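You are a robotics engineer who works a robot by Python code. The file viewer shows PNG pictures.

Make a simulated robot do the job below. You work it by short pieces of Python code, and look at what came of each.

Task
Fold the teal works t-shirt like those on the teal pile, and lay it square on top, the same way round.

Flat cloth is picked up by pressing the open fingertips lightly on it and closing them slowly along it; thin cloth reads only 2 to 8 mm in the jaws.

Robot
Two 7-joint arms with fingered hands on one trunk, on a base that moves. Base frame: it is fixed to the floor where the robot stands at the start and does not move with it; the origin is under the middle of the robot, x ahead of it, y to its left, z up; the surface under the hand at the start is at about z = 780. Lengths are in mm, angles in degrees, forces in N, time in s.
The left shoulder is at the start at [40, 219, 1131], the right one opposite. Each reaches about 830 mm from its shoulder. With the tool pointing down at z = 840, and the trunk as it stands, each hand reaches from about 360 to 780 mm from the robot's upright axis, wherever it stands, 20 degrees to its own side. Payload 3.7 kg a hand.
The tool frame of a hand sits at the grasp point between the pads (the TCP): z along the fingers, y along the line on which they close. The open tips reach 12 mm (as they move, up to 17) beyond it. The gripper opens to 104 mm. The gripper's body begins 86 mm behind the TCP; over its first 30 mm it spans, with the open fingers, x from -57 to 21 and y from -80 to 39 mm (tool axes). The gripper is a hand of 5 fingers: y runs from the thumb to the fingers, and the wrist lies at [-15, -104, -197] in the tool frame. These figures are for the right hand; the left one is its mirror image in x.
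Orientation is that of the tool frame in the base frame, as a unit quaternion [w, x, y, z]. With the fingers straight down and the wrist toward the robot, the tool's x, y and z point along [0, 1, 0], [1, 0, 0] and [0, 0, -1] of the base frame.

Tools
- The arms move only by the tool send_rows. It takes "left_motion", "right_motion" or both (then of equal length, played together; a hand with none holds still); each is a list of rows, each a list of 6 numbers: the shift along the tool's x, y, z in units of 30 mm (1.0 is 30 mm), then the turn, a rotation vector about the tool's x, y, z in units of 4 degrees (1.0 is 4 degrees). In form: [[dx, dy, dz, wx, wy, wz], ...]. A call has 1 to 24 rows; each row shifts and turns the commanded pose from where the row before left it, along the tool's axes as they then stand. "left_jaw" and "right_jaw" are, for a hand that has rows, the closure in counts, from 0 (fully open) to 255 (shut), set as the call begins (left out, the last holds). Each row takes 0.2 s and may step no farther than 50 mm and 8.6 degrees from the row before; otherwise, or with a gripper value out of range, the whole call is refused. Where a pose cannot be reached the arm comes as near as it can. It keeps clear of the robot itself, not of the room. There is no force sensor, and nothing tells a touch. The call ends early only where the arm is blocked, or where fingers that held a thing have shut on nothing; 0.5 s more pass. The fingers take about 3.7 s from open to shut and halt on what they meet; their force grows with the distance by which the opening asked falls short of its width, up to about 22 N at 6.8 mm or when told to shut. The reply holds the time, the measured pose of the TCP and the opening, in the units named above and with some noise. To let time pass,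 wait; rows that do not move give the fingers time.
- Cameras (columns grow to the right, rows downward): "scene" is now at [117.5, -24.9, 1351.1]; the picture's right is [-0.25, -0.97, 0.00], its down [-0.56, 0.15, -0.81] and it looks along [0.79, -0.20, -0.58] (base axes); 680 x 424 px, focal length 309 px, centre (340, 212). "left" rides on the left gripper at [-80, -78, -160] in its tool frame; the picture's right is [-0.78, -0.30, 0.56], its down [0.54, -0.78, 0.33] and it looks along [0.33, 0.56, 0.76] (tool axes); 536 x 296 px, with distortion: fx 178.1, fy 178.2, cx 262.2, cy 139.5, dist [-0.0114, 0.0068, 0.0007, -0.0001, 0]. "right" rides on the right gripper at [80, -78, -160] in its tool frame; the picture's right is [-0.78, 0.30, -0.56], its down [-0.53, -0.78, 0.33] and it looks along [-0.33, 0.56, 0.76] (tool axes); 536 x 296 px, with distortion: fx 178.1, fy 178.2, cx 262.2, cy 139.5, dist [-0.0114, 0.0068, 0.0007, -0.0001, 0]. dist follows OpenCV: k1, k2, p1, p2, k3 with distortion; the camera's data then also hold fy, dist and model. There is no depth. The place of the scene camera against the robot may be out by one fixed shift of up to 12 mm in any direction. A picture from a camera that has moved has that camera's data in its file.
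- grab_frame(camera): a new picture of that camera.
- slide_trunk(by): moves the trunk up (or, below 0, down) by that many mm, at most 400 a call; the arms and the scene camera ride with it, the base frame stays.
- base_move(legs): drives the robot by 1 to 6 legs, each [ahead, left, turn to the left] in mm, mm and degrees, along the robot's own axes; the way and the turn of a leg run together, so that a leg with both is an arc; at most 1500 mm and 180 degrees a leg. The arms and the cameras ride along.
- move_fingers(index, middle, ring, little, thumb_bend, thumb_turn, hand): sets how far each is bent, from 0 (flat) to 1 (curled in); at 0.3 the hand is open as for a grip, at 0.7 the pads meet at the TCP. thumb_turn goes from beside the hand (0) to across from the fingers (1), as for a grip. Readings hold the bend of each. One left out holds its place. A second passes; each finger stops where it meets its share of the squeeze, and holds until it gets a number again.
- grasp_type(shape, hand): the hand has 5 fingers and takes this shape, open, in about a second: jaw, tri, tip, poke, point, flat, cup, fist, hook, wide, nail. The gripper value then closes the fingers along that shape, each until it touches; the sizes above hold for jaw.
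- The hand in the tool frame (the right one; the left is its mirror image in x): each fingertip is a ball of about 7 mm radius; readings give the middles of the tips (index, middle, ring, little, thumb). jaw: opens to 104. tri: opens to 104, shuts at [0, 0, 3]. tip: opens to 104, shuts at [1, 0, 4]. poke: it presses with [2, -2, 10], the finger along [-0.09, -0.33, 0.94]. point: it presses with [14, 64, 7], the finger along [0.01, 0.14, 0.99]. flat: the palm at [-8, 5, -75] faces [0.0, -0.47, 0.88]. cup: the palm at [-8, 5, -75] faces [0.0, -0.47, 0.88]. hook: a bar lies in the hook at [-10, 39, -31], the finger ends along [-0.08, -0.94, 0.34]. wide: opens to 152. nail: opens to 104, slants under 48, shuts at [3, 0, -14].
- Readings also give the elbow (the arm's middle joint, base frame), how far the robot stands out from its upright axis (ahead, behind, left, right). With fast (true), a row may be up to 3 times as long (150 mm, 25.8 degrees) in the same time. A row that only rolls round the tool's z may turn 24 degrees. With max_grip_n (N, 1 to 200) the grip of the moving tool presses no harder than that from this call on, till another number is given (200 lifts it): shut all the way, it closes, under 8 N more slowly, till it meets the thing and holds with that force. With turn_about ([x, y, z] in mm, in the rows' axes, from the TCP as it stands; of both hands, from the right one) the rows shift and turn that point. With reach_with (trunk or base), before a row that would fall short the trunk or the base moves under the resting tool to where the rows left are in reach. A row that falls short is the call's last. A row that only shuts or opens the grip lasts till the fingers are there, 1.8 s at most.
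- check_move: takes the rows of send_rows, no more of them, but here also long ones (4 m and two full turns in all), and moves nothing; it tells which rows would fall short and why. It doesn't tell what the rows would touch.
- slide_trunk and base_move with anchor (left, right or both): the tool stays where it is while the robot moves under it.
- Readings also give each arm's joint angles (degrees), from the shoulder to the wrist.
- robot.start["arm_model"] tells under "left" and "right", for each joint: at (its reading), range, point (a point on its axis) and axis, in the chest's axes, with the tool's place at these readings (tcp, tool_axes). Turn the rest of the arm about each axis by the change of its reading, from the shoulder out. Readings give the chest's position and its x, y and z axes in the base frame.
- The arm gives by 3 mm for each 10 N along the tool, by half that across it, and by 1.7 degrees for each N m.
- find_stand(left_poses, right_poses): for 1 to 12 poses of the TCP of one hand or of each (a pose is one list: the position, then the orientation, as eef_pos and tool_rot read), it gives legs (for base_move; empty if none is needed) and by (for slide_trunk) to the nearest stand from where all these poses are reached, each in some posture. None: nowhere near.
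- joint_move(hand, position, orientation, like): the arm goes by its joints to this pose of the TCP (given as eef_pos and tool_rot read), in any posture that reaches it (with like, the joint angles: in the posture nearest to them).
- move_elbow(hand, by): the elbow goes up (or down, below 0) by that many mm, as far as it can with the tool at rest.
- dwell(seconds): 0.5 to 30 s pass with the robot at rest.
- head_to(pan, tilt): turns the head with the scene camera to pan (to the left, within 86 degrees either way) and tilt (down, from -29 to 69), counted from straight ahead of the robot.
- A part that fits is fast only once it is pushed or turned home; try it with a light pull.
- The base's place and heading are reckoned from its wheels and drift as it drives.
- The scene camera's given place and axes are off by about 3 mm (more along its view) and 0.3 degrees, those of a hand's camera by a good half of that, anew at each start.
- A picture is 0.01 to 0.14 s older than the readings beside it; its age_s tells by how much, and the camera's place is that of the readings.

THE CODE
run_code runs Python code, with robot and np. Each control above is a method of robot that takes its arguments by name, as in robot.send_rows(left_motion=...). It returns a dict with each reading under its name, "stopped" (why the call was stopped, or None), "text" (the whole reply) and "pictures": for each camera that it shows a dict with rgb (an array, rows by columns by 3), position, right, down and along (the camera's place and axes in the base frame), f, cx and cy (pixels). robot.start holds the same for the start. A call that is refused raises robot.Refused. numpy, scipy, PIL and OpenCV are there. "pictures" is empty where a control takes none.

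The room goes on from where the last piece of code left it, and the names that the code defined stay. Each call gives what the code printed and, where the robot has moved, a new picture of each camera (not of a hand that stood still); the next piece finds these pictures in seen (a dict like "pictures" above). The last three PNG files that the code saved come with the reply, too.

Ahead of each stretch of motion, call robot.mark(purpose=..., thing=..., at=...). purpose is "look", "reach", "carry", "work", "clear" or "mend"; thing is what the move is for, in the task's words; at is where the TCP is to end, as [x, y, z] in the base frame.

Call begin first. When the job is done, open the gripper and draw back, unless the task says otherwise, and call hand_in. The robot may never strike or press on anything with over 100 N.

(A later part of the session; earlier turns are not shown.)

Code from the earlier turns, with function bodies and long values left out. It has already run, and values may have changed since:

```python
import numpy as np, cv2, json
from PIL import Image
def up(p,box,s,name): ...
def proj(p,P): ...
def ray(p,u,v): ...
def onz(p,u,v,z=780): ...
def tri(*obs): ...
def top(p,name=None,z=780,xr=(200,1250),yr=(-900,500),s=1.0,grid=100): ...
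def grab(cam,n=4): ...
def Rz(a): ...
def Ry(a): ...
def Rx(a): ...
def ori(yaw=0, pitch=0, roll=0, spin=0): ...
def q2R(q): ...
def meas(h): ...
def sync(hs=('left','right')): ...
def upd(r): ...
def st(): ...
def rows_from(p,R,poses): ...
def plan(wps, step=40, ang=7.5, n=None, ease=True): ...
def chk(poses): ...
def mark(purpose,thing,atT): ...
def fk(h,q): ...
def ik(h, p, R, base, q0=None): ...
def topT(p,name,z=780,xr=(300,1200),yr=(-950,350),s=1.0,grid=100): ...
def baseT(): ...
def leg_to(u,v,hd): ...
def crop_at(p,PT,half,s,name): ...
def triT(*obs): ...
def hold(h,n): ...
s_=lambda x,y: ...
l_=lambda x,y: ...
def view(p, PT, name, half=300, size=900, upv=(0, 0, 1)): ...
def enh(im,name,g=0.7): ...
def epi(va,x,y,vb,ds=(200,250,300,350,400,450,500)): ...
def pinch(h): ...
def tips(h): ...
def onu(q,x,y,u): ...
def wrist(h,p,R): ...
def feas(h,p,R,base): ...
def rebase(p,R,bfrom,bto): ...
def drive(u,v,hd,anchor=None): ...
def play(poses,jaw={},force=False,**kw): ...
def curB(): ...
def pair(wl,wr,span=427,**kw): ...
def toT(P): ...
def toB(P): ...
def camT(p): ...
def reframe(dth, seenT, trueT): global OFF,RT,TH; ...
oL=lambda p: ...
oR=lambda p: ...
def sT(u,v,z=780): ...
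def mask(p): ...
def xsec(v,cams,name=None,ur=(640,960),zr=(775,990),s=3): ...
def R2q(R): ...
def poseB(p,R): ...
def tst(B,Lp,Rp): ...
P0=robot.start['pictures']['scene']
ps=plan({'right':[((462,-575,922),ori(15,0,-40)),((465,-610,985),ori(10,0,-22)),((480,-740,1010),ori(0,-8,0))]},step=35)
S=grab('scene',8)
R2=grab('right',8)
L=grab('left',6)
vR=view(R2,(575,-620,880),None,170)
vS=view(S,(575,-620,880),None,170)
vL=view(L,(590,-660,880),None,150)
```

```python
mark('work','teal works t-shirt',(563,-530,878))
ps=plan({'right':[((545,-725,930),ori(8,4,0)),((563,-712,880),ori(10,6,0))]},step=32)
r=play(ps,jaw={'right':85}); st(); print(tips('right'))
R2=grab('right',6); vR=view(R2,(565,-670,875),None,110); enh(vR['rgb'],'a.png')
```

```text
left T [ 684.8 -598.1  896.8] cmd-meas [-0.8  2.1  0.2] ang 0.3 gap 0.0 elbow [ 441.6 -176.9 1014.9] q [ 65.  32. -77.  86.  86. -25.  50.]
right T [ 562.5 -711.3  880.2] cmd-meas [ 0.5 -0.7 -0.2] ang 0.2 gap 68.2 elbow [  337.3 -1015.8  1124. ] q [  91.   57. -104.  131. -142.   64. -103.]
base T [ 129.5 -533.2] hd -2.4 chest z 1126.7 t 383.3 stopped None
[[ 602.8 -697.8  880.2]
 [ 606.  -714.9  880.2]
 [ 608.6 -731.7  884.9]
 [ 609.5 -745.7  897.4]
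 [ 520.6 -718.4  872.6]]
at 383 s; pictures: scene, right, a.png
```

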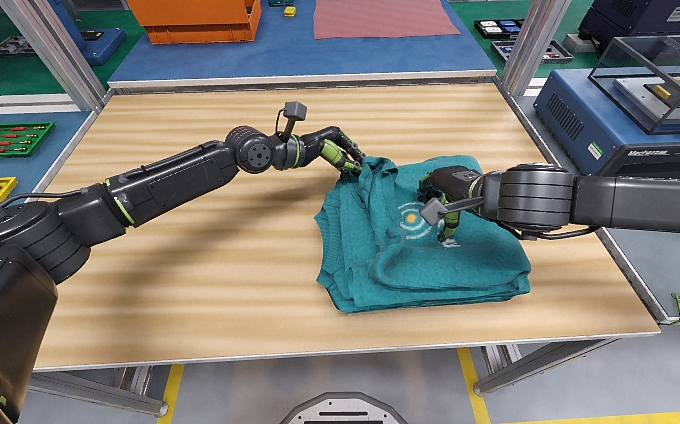

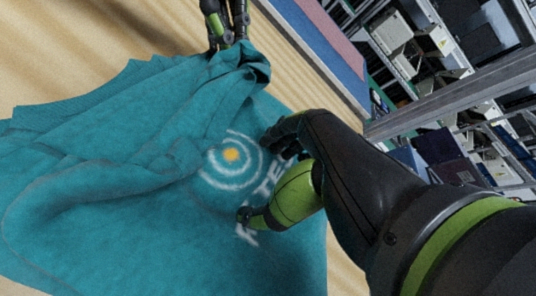

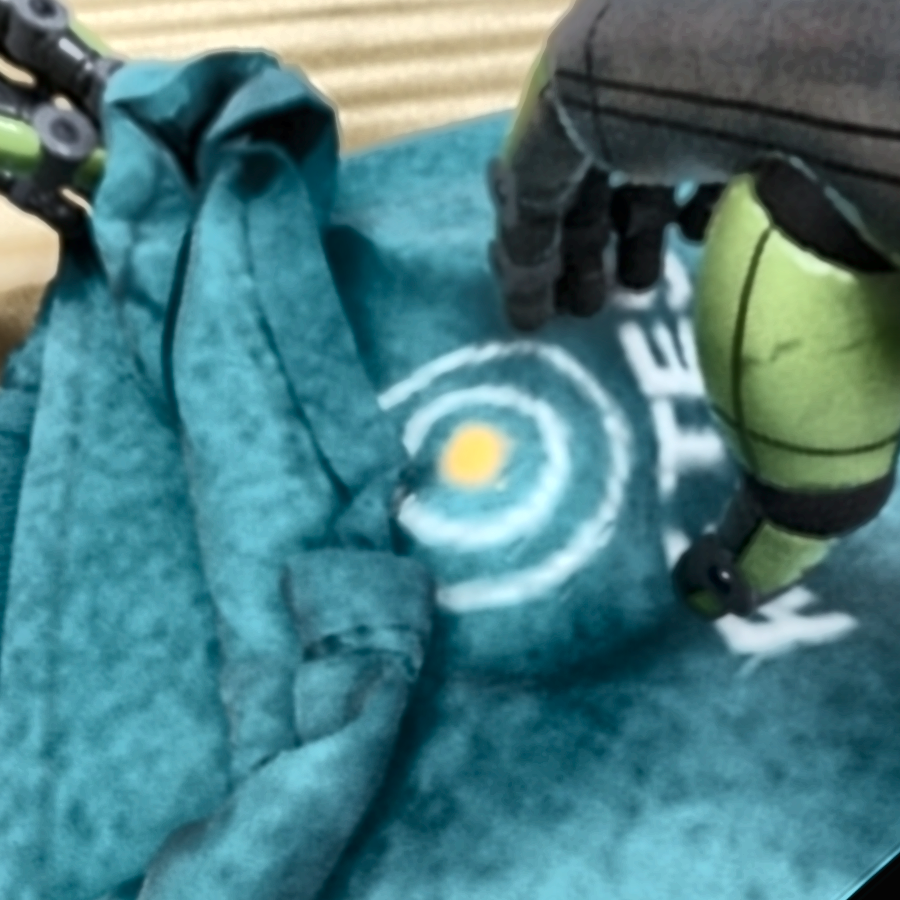

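```python
ps=plan({'left':[((685,-594,905),ori(-15,0,-68)),((686,-590,912),ori(-15,0,-80))],'right':[((563,-655,879),None),((560,-590,879),None)]},step=16)
print(chk(ps)[:200])
r=play(ps); st()
S=grab('scene',6); R2=grab('right',6); L=grab('left',6)
vR=view(R2,(565,-580,875),None,130); enh(vR['rgb'],'a.png')
vL=view(L,(590,-620,880),None,150); enh(vL['rgb'],'b.png')
```

```text
every row is in reach
left fingertips at the last pose, as now bent (base frame): [[838.0, -370.0, 918.0], [838.0, -367.0, 900.0], [833.0, -360.0, 885.0], [835.0, -346.0, 871.0], [825.0, -368.0, 911.0
left T [ 686.5 -591.   911.9] cmd-meas [-0.5  1.   0.1] ang 0.3 gap 0.0 elbow [ 399.5 -198.3  930. ] q [ 45.  26. -52.  78. 118. -30.  14.]
right T [ 559.9 -589.9  879. ] cmd-meas [ 0.1 -0.1  0. ] ang 0.2 gap 68.2 elbow [ 432.5 -914.5 1117. ] q [  89.   32. -102.  126. -142.   78.  -88.]
base T [ 129.5 -533.2] hd -2.4 chest z 1125.9 t 386.1 stopped None
at 387 s; pictures: scene, right, left, a.png, b.png
```

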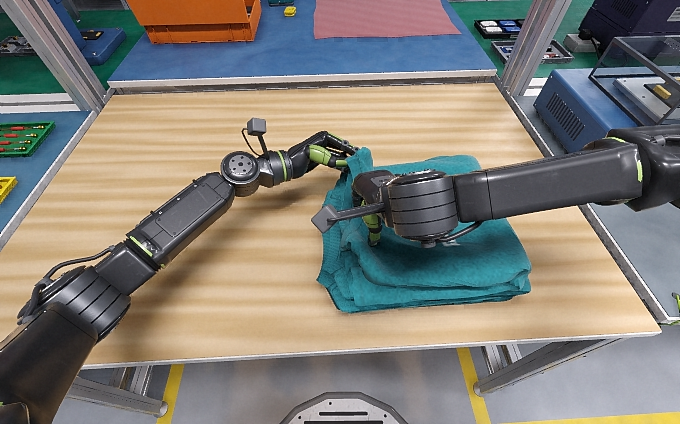

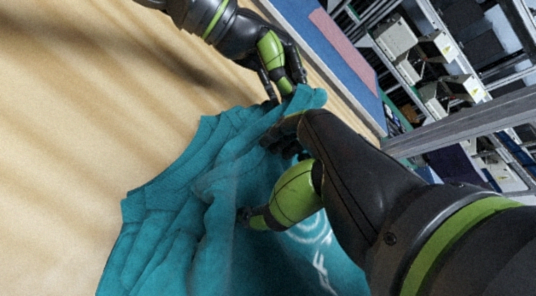

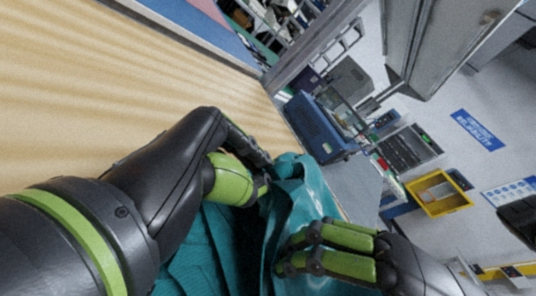

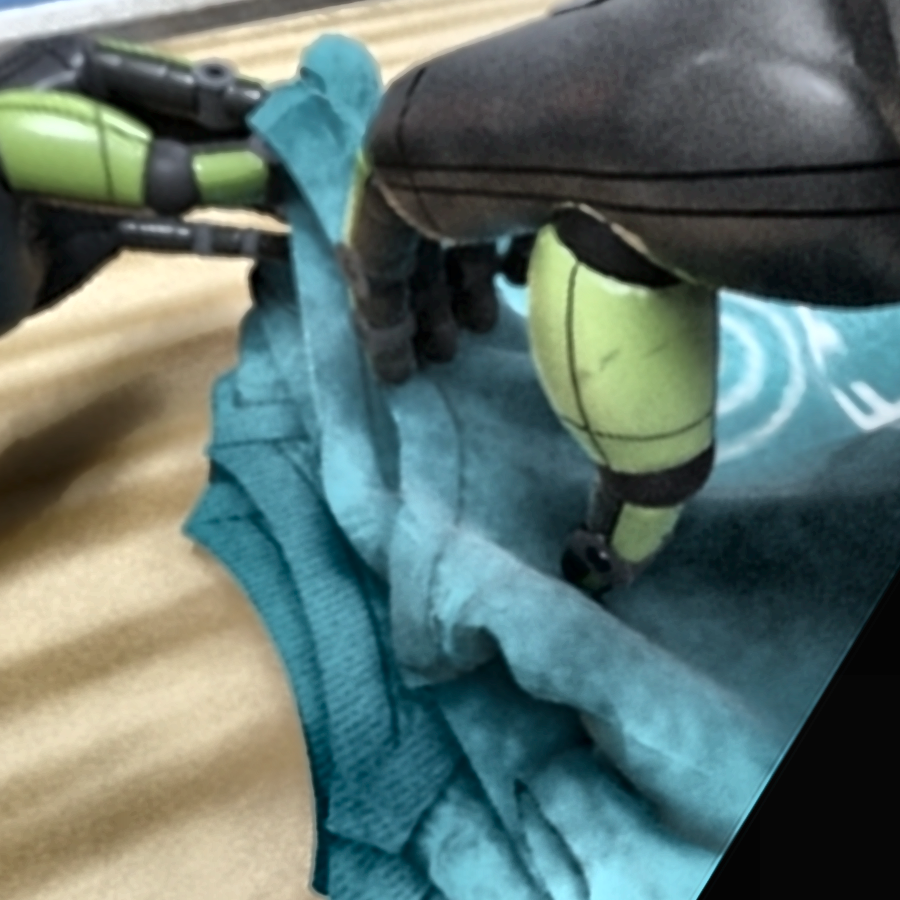

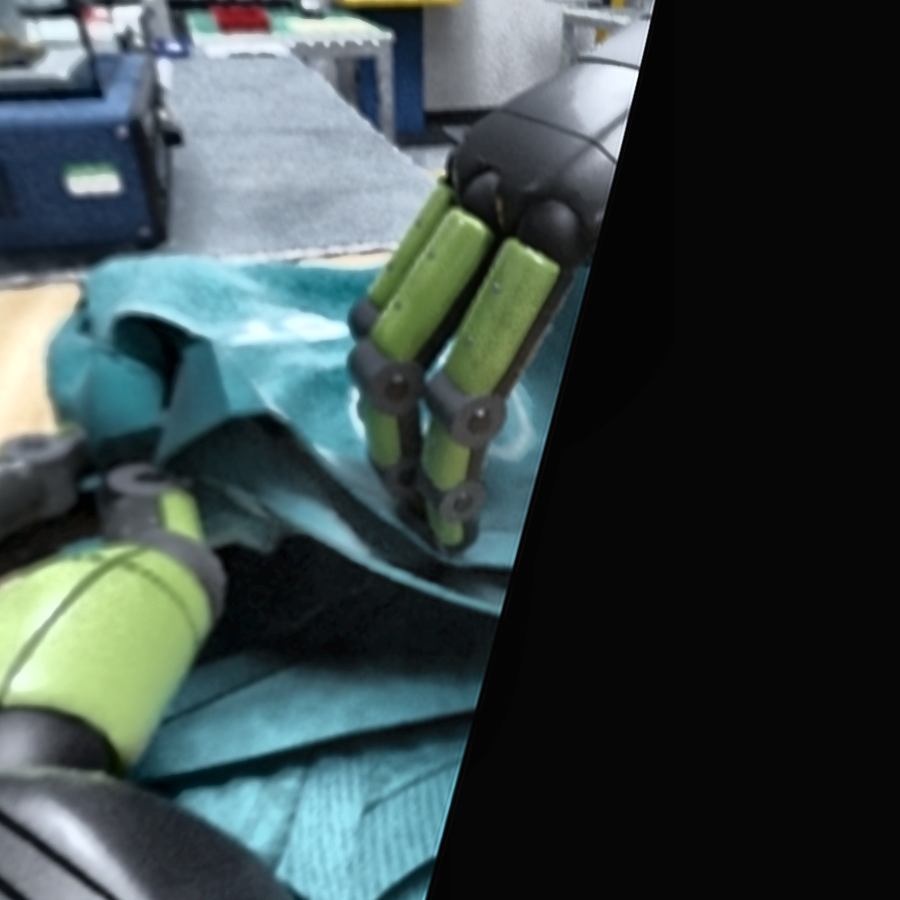

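```python
mark('clear','teal works t-shirt',(640,-400,990))
r=play({'left':hold('left',5)},jaw={'left':165}); print(pinch('left'))
ps=plan({'left':[((688,-545,922),ori(-15,0,-76)),((680,-470,960),ori(-15,0,-50)),((640,-400,1000),ori(-20,0,-20))]},step=35)
r=play(ps); st()
S=grab('scene',6); R2=grab('right',6); L=grab('left',6)
vR=view(R2,(600,-580,875),None,130); enh(vR['rgb'],'a.png')
vL=view(L,(610,-590,875),None,150); enh(vL['rgb'],'b.png')
vS=view(S,(610,-590,875),None,150); enh(vS['rgb'],'c.png')
```

```text
(array([53.3, 53.9, 58.7]), 52.9)
left T [ 640.9 -401.1  999.4] cmd-meas [-0.9  1.1  0.6] ang 0.0 gap 38.0 elbow [ 383.1  -72.  1112.1] q [ 84.  56. -72. 107.  84. -63.  41.]
right T [ 560.1 -589.5  879. ] cmd-meas [-0.1 -0.5  0. ] ang 0.1 gap 68.2 elbow [ 431.3 -915.  1117.1] q [  89.   32. -102.  126. -142.   78.  -88.]
base T [ 129.5 -533.2] hd -2.4 chest z 1126.7 t 391.5 stopped None
at 392 s; pictures: scene, left, a.png, b.png, c.png
```

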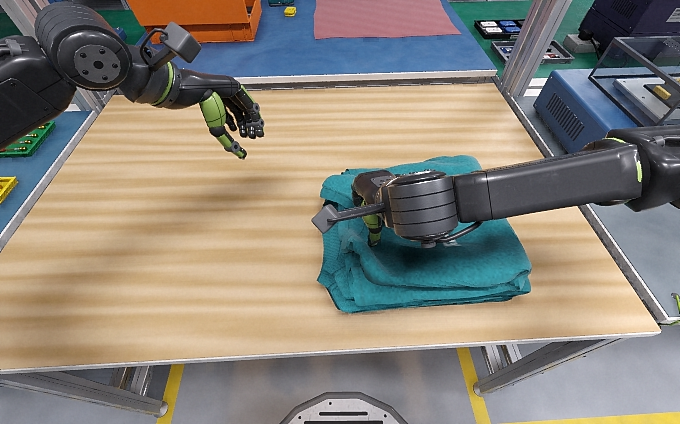

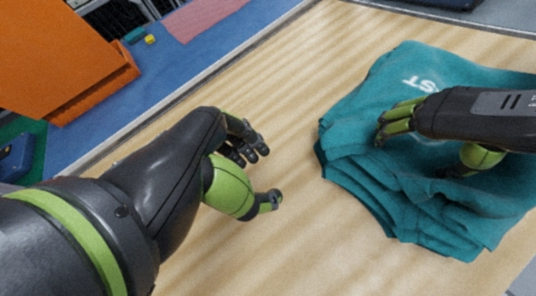

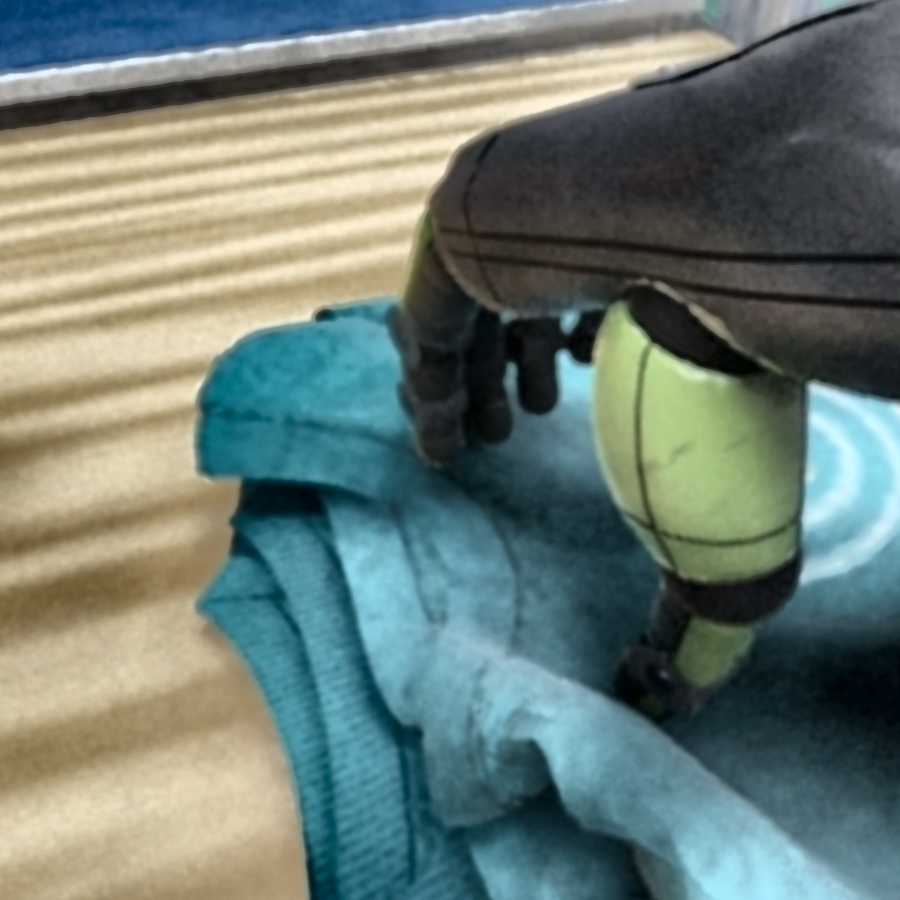

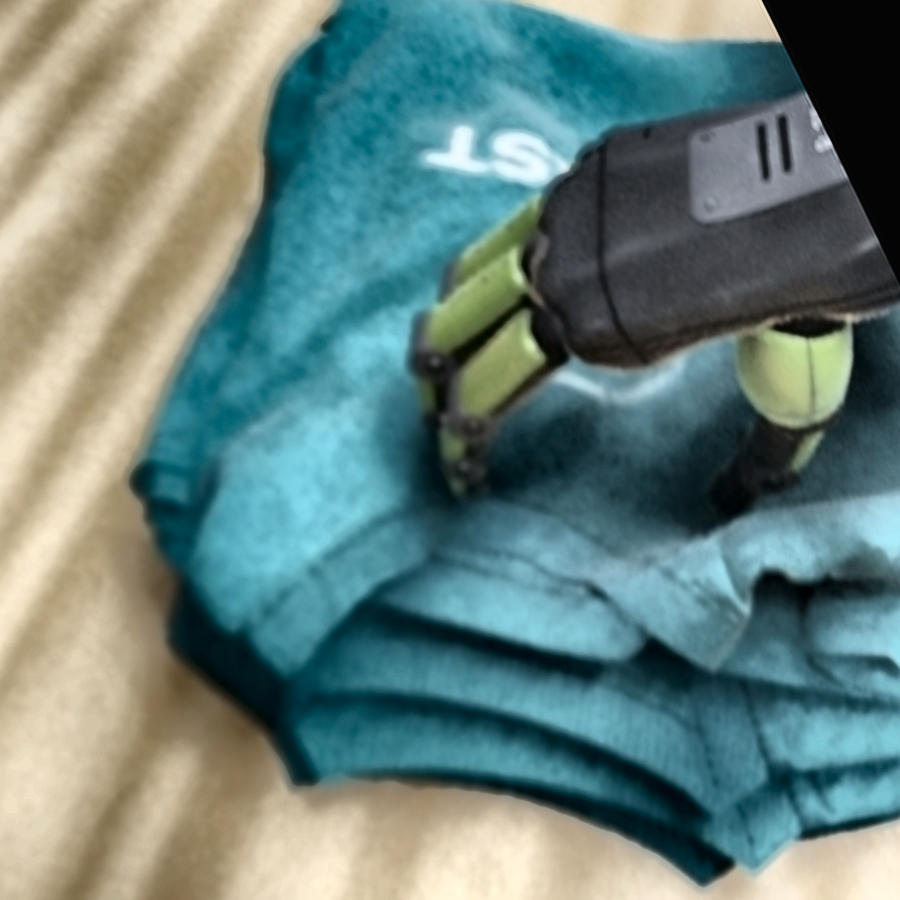

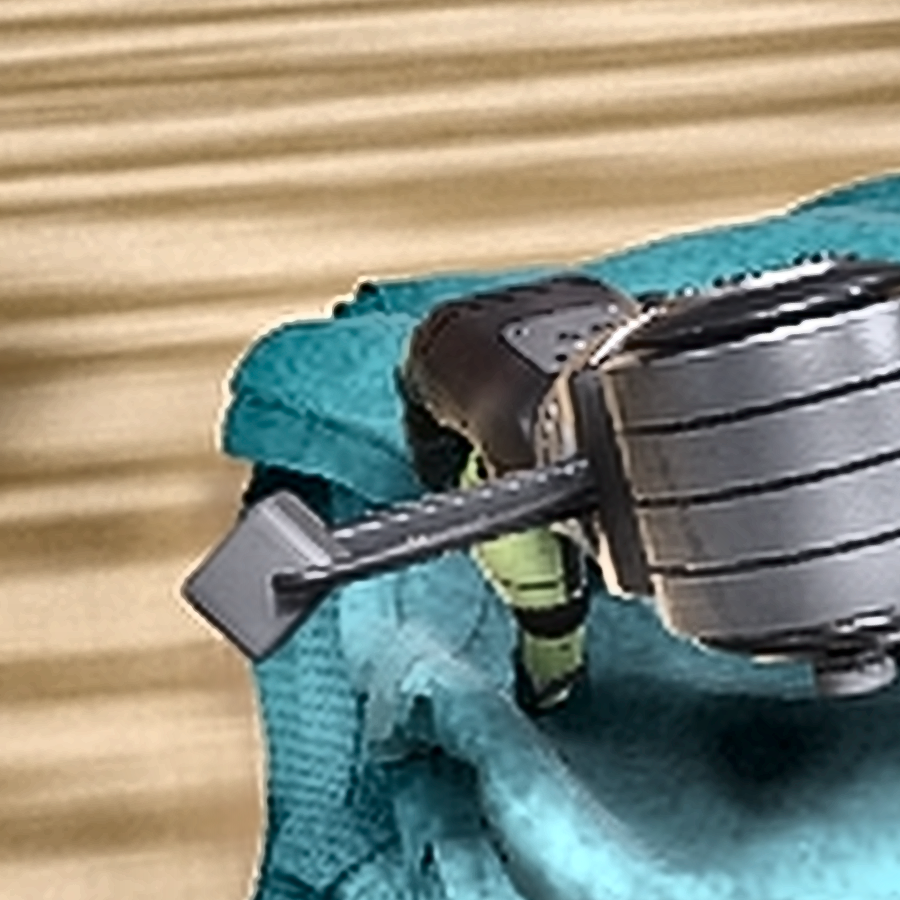

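```python
mark('work','teal works t-shirt',(510,-540,884))
ps=plan({'right':[((535,-568,881),ori(10,11,0)),((508,-540,884),ori(10,14,0))]},step=14)
r=play(ps); st()
mark('clear','teal works t-shirt',(470,-790,1020))
ps=plan({'right':[((505,-540,925),ori(10,10,0)),((480,-650,1000),ori(5,0,0)),((470,-810,1020),ori(0,-10,0))]},step=40)
r=play(ps); st()
S=grab('scene',10); R2=grab('right',8); L=grab('left',8)
topT(S,'t.png',860,(350,800),(-950,-400),2,50)
topT(L,'a.png',860,(350,800),(-950,-400),2,50)
topT(R2,'b.png',860,(350,800),(-950,-400),2,50)
```

```text
left T [ 640.8 -401.   999.4] cmd-meas [-0.8  1.   0.6] ang 0.0 gap 38.0 elbow [ 382.8  -72.8 1111.9] q [ 84.  56. -72. 107.  84. -63.  41.]
right T [ 507.4 -539.2  883.8] cmd-meas [ 0.6 -0.8  0.2] ang 0.3 gap 68.2 elbow [ 458.5 -854.4 1097.1] q [  85.   20. -104.  134. -154.   95.  -75.]
base T [ 129.5 -533.2] hd -2.4 chest z 1126.7 t 393.4 stopped None
left T [ 640.9 -402.   999.4] cmd-meas [-0.9  2.   0.6] ang 0.0 gap 38.0 elbow [ 382.8  -72.8 1111.9] q [ 84.  56. -72. 107.  84. -63.  41.]
right T [ 470.  -810.6 1020. ] cmd-meas [0.  0.6 0. ] ang 0.1 gap 68.2 elbow [  243.6 -1057.8  1147. ] q [  98.   75.  -73.  135.  -94.   92. -123.]
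base T [ 129.5 -533.2] hd -2.4 chest z 1126.8 t 395.9 stopped None
at 396 s; pictures: scene, right, t.png, a.png, b.png
```

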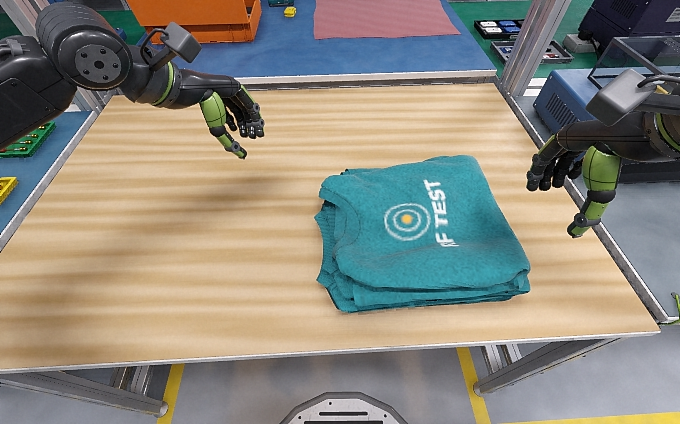

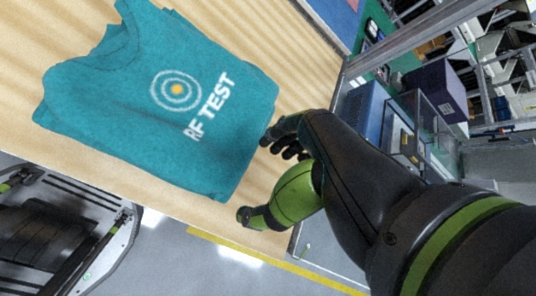

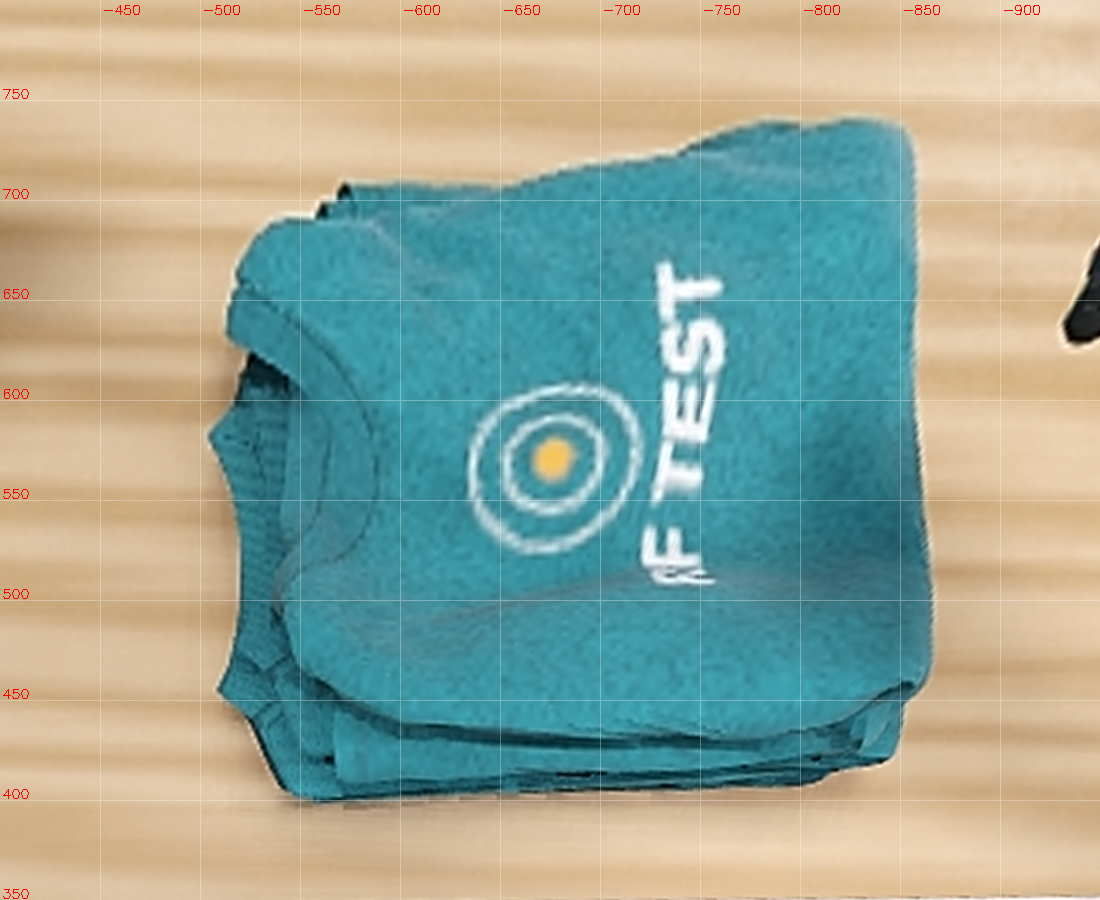

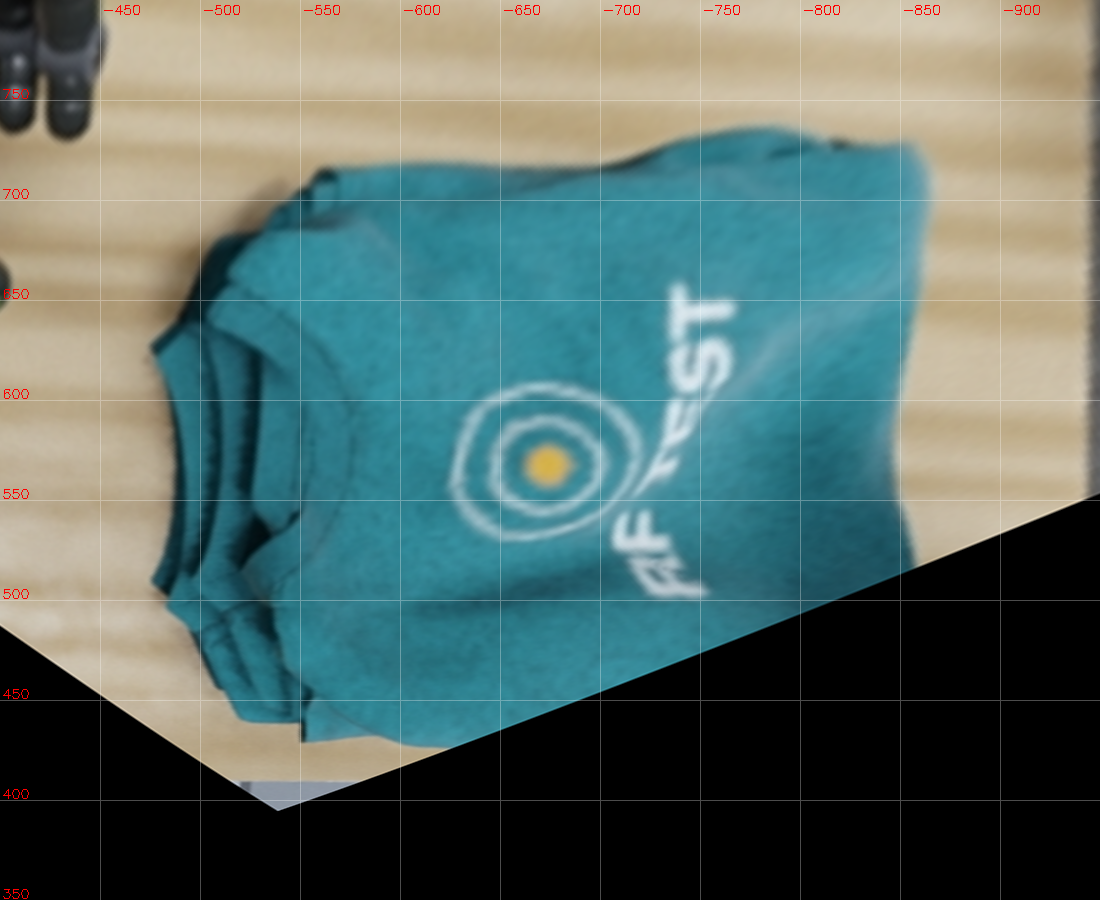

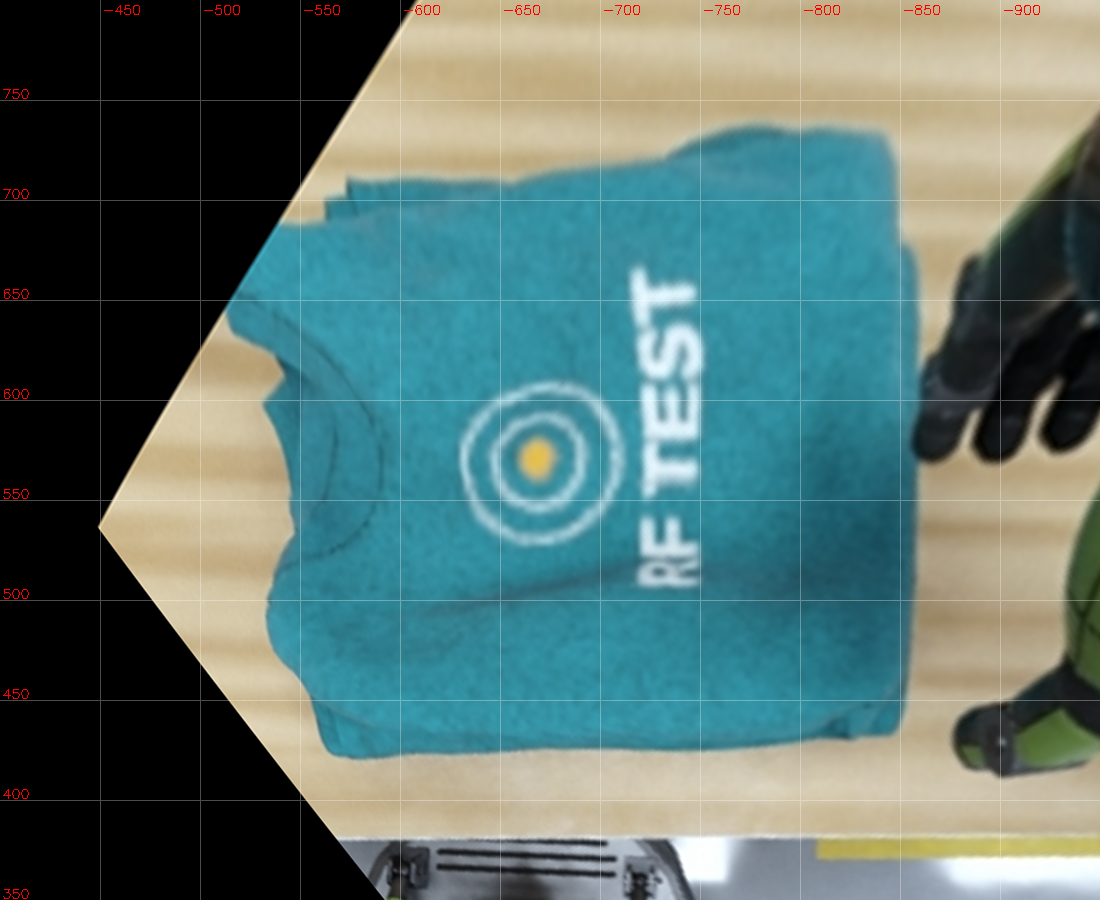

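```python
def ortho(p,z,xr,yr,s):
    q=camT(p); X,Y=np.meshgrid(xr[1]-(np.arange(int((xr[1]-xr[0])*s))+.5)/s, yr[1]-(np.arange(int((yr[1]-yr[0])*s))+.5)/s, indexing='ij')
    P=np.stack([X,Y,np.full_like(X,z)],-1); uv=np.nan_to_num(proj(q,P)-0.5,nan=-10).astype(np.float32)
    return cv2.remap(p['rgb'],uv[...,0],uv[...,1],cv2.INTER_CUBIC)
topT(P0,'a.png',780,(300,1250),(-1150,200),0.9,100)
topT(S,'b.png',780,(300,1250),(-1150,200),0.9,100)
Image.fromarray(S['rgb'][130:330,290:560]).resize((1080,800),Image.LANCZOS).save('c.png')
```

```text
at 396 s; pictures: a.png, b.png, c.png
```

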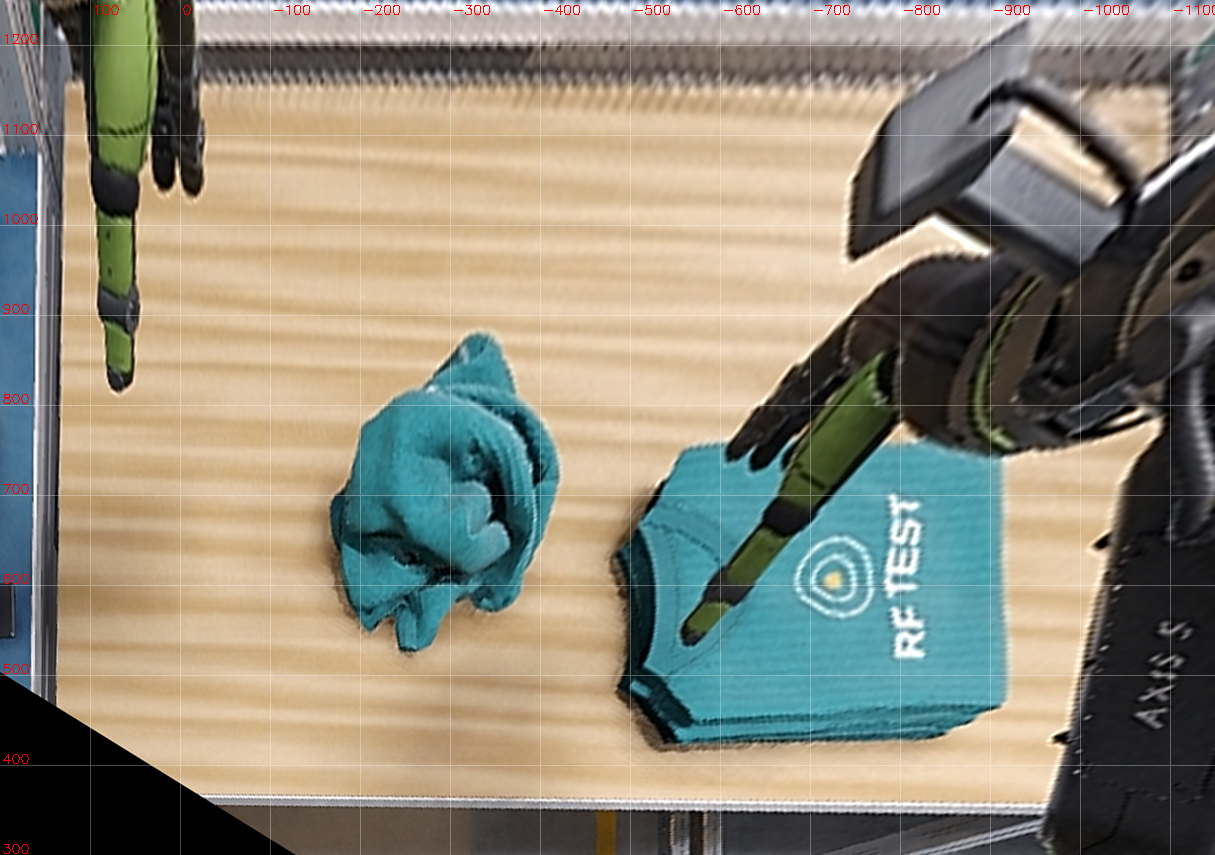

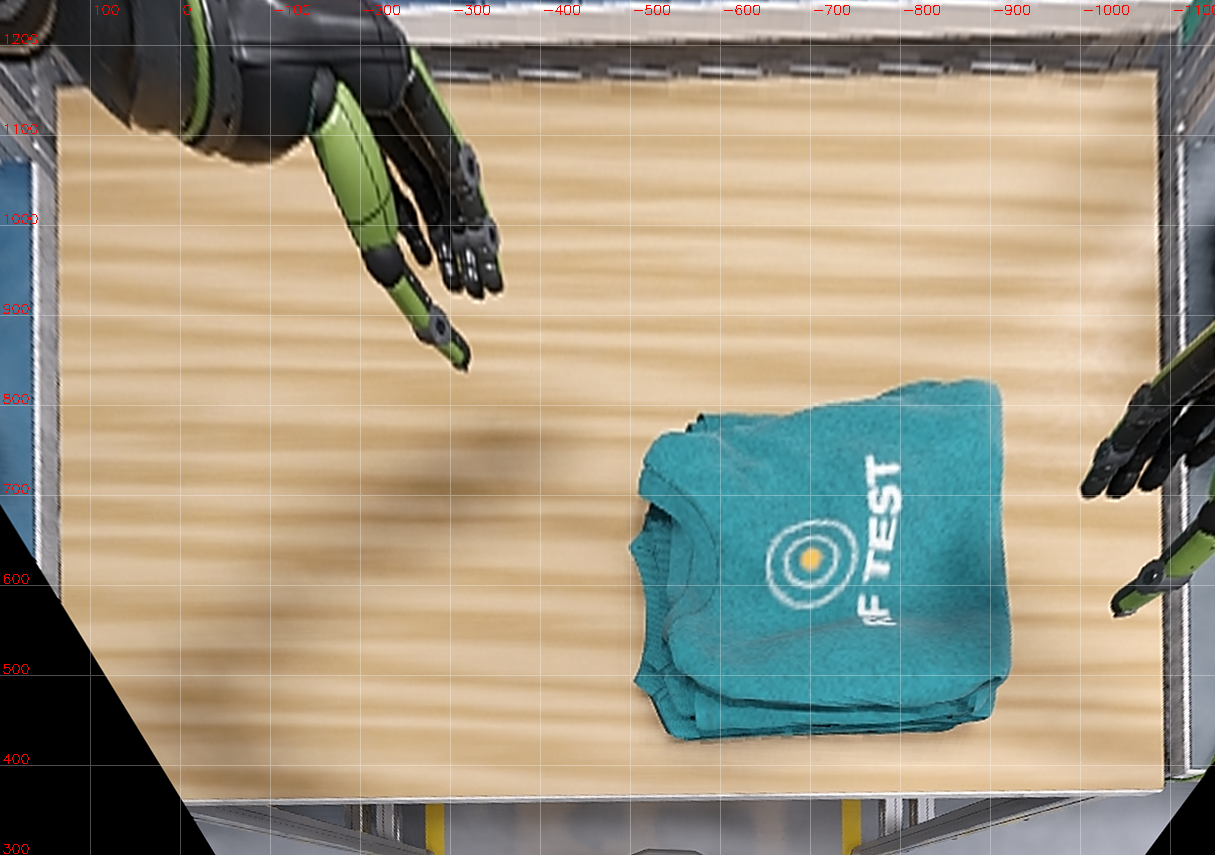

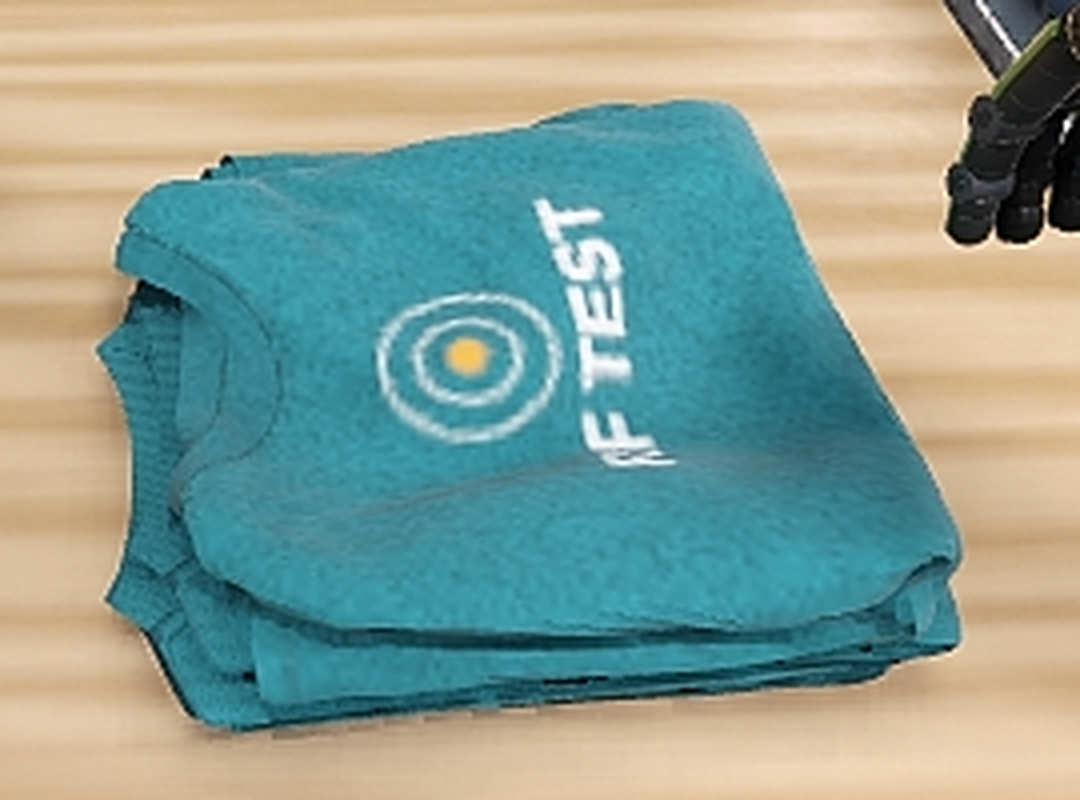

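```python
S=grab('scene',16); R2=grab('right',16); L=grab('left',16)
xr=(400,780); yr=(-900,-480); s=0.7
def hp(im):
    g=im.astype(np.float32)@np.array([0.2,0.5,0.3],np.float32); g=cv2.GaussianBlur(g,(0,0),0.9); return g-cv2.GaussianBlur(g,(0,0),3.0)
def ncc(a,b,w=8):
    f=lambda x:cv2.GaussianBlur(x,(0,0),w); return f(a*b)/np.sqrt(f(a*a)*f(b*b)+1e-6)
# align on the print first: residual offset of the scene camera against the right one
zs=np.arange(830,912,2.0)
A=[hp(ortho(S,z,xr,yr,s)) for z in zs]; Bm=[hp(ortho(R2,z,xr,yr,s)) for z in zs]
best=None
for dx in range(-4,5):
  for dy in range(-4,5):
    C=np.stack([ncc(np.roll(a,(dx,dy),(0,1)),b) for a,b in zip(A,Bm)]); sc_=C.max(0)[60:230,40:250].mean()
    if best is None or sc_>best[0]: best=(sc_,dx,dy,C)
print(best[:3]); C=best[3]; H=zs[C.argmax(0)]
import matplotlib; matplotlib.use('Agg'); import matplotlib.pyplot as plt
fig,ax=plt.subplots(1,2,figsize=(14,6.5)); m=ax[0].imshow(np.where(C.max(0)>0.25,H,np.nan),extent=(yr[1],yr[0],xr[0],xr[1]),cmap='turbo'); plt.colorbar(m); ax[1].imshow(C.max(0),extent=(yr[1],yr[0],xr[0],xr[1])); plt.savefig('a.png',dpi=80)
vS=view(S,(580,-800,865),None,190); enh(vS['rgb'],'b.png'); vR=view(R2,(580,-800,865),None,190); enh(vR['rgb'],'c.png')
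```

```text
(np.float32(0.6102772), -1, -4)
Traceback (most recent call last):
  File "code150", line 16, in <module>
    import matplotlib; matplotlib.use('Agg'); import matplotlib.pyplot as plt
    ^^^^^^^^^^^^^^^^^
ModuleNotFoundError: No module named 'matplotlib'
at 396 s; pictures: none, as the robot has not moved
```

```python
def hmap(S,R2,xr=(400,780),yr=(-900,-480),s=0.7,off=None):
    zs=np.arange(826,916,2.0)
    A=[hp(ortho(S,z,xr,yr,s)) for z in zs]; Bm=[hp(ortho(R2,z,xr,yr,s)) for z in zs]
    best=None
    for dx in (range(-5,6) if off is None else [off[0]]):
      for dy in (range(-7,5) if off is None else [off[1]]):
        C=np.stack([ncc(np.roll(a,(dx,dy),(0,1)),b) for a,b in zip(A,Bm)]); sc_=C.max(0)[60:230,40:250].mean()
        if best is None or sc_>best[0]: best=(sc_,dx,dy,C)
    print(best[:3]); C=best[3]; H=zs[C.argmax(0)]; Q=C.max(0)
    vs_=np.arange(-520,-881,-30); print('    ',' '.join('%4d'%v for v in vs_))
    for u in range(740,410,-20):
        i=int((xr[1]-u)*s); print('%4d'%u,' '.join(('%4d'%H[i,int((yr[1]-v)*s)] if Q[i,int((yr[1]-v)*s)]>0.35 else '   .') for v in vs_))
hmap(S,R2)
vS=view(S,(580,-800,865),None,190); enh(vS['rgb'],'b.png'); vR=view(R2,(580,-800,865),None,190); enh(vR['rgb'],'c.png'); vL=view(L,(580,-680,865),None,200); enh(vL['rgb'],'a.png')
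```

```text
(np.float32(0.63598764), 1, -7)
     -520 -550 -580 -610 -640 -670 -700 -730 -760 -790 -820 -850 -880
 740    .    .  834  834  832  840  852  850  866  864  872  858    .
 720    .    .  836  838  838  858  862  854  870  868  874  858    .
 700    .    .  840  850  846  862  864  864  870  872  872  856    .
 680    .    .    .  852  858  860  866  866  866  872    .  826    .
 660    .  852  856  854  856  858  868  866  866  868  864    .    .
 640    .  852  854  854  852  854  866  866  864  856  852    .    .
 620    .  834  848  852  848  850  864  864  862  848  848    .    .
 600    .  834  840  850  850  854  860  860  854  842  846    .    .
 580    .  834  836  848  850  856  860  854  844  840  848    .    .
 560    .    .  836  846  848  852  856  840  838  838  848  838  836
 540    .  828  836  844  846  846  840  838  838  838  848  844  844
 520    .    .  842  838  844  842  840    .    .    .  850  850  892
 500    .    .    .    .    .  846    .  856  856  874    .  856  856
 480    .    .    .    .    .  866  866  860    .  878    .  862  862
 460    .  904    .  868  870  870  870  874  878  880    .    .    .
 440  854  904    .  868  864  858  856  860  856  862    .    .    .
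 420    .    .  880  872  864  858  856  860  856    .    .    .    .
at 396 s; pictures: b.png, c.png, a.png
```

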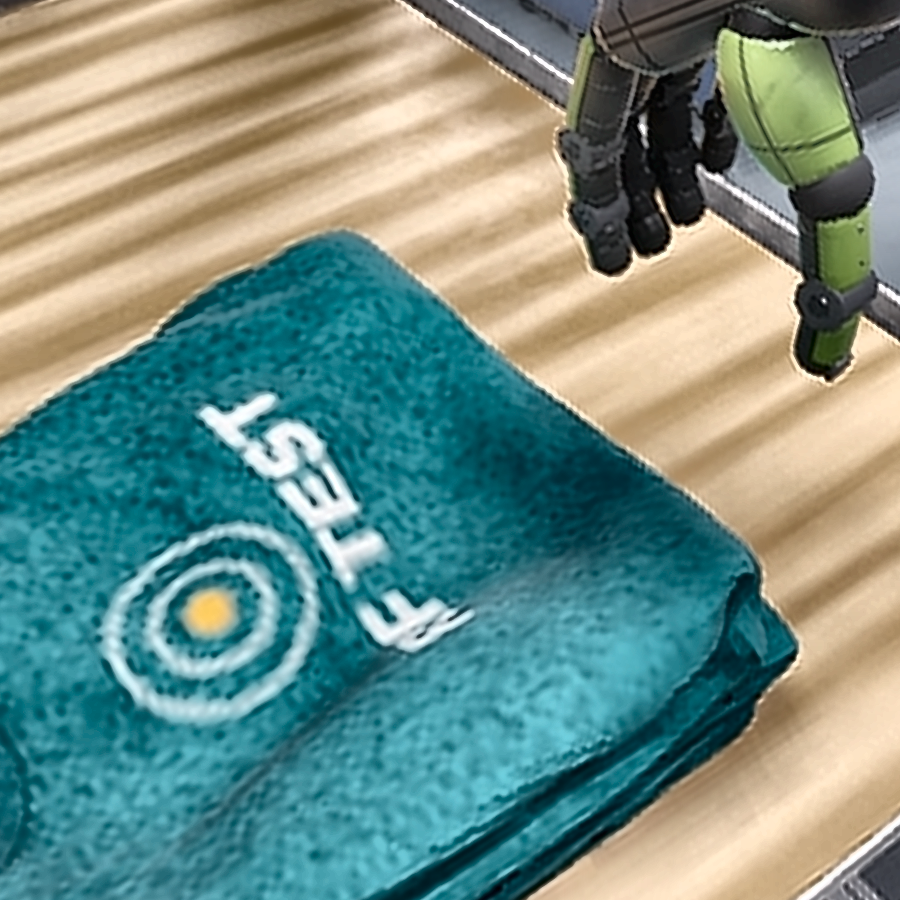

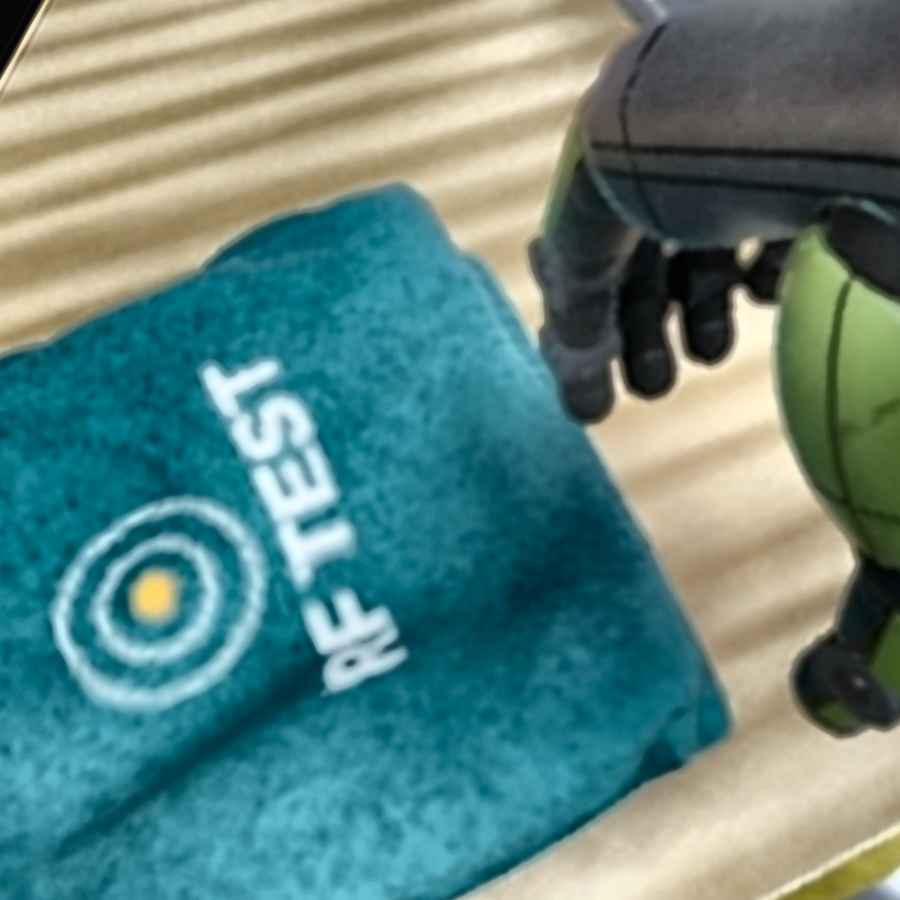

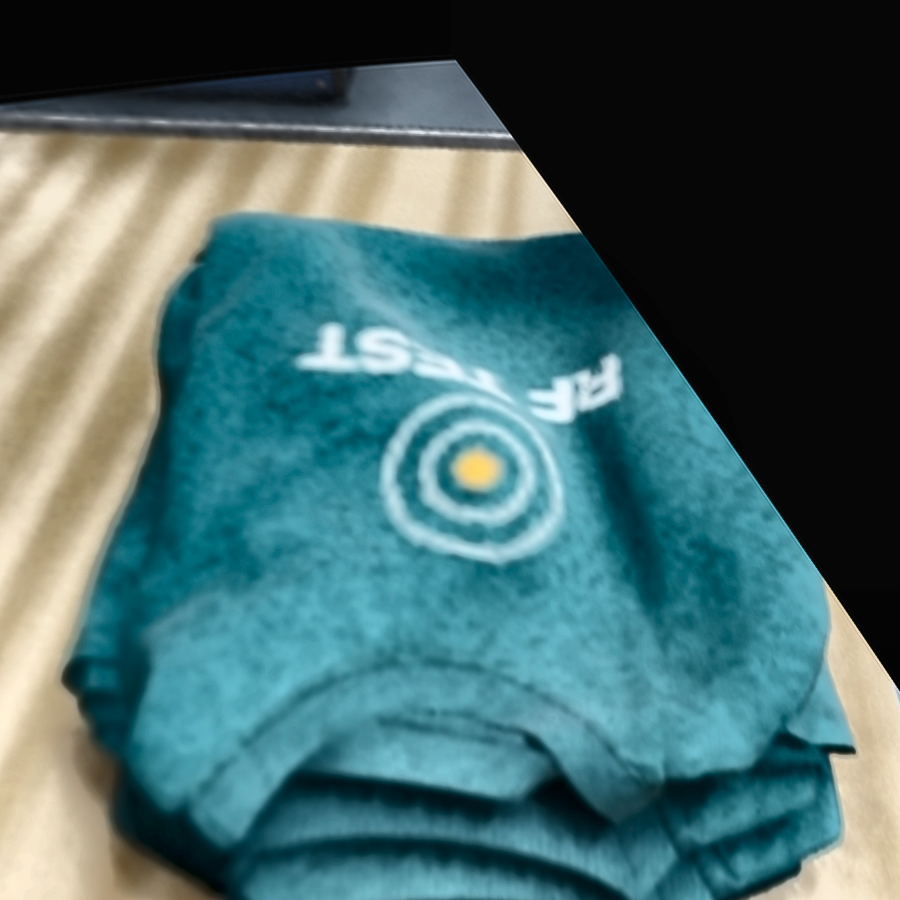

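```python
mark('work','teal works t-shirt',(655,-788,866))
ps=plan({'right':[((640,-795,975),ori(0,-13,0)),((708,-788,925),ori(0,-14,0)),((712,-788,867),None)]},step=36)
r=play(ps,jaw={'right':0}); st(); print(tips('right'))
S=grab('scene',6); R2=grab('right',6); L=grab('left',6)
vR=view(R2,(720,-790,860),None,120); enh(vR['rgb'],'a.png'); vL=view(L,(700,-790,860),None,140); enh(vL['rgb'],'b.png')
```

```text
left T [ 640.3 -401.8  999.4] cmd-meas [-0.3  1.8  0.6] ang 0.0 gap 38.0 elbow [ 382.3  -71.6 1112.9] q [ 84.  56. -72. 108.  84. -62.  41.]
right T [ 711.9 -787.9  866.3] cmd-meas [ 0.1 -0.1  0.7] ang 0.4 gap 99.0 elbow [ 403.  -952.1 1093.1] q [  82.   40.  -84.   78. -110.   70. -143.]
base T [ 129.5 -533.2] hd -2.4 chest z 1127.4 t 398.4 stopped None
[[ 767.9 -781.   849.3]
 [ 768.8 -798.6  848.8]
 [ 770.7 -815.6  851.6]
 [ 770.6 -830.2  871.7]
 [ 652.8 -787.8  879.6]]
at 398 s; pictures: scene, right, a.png, b.png
```

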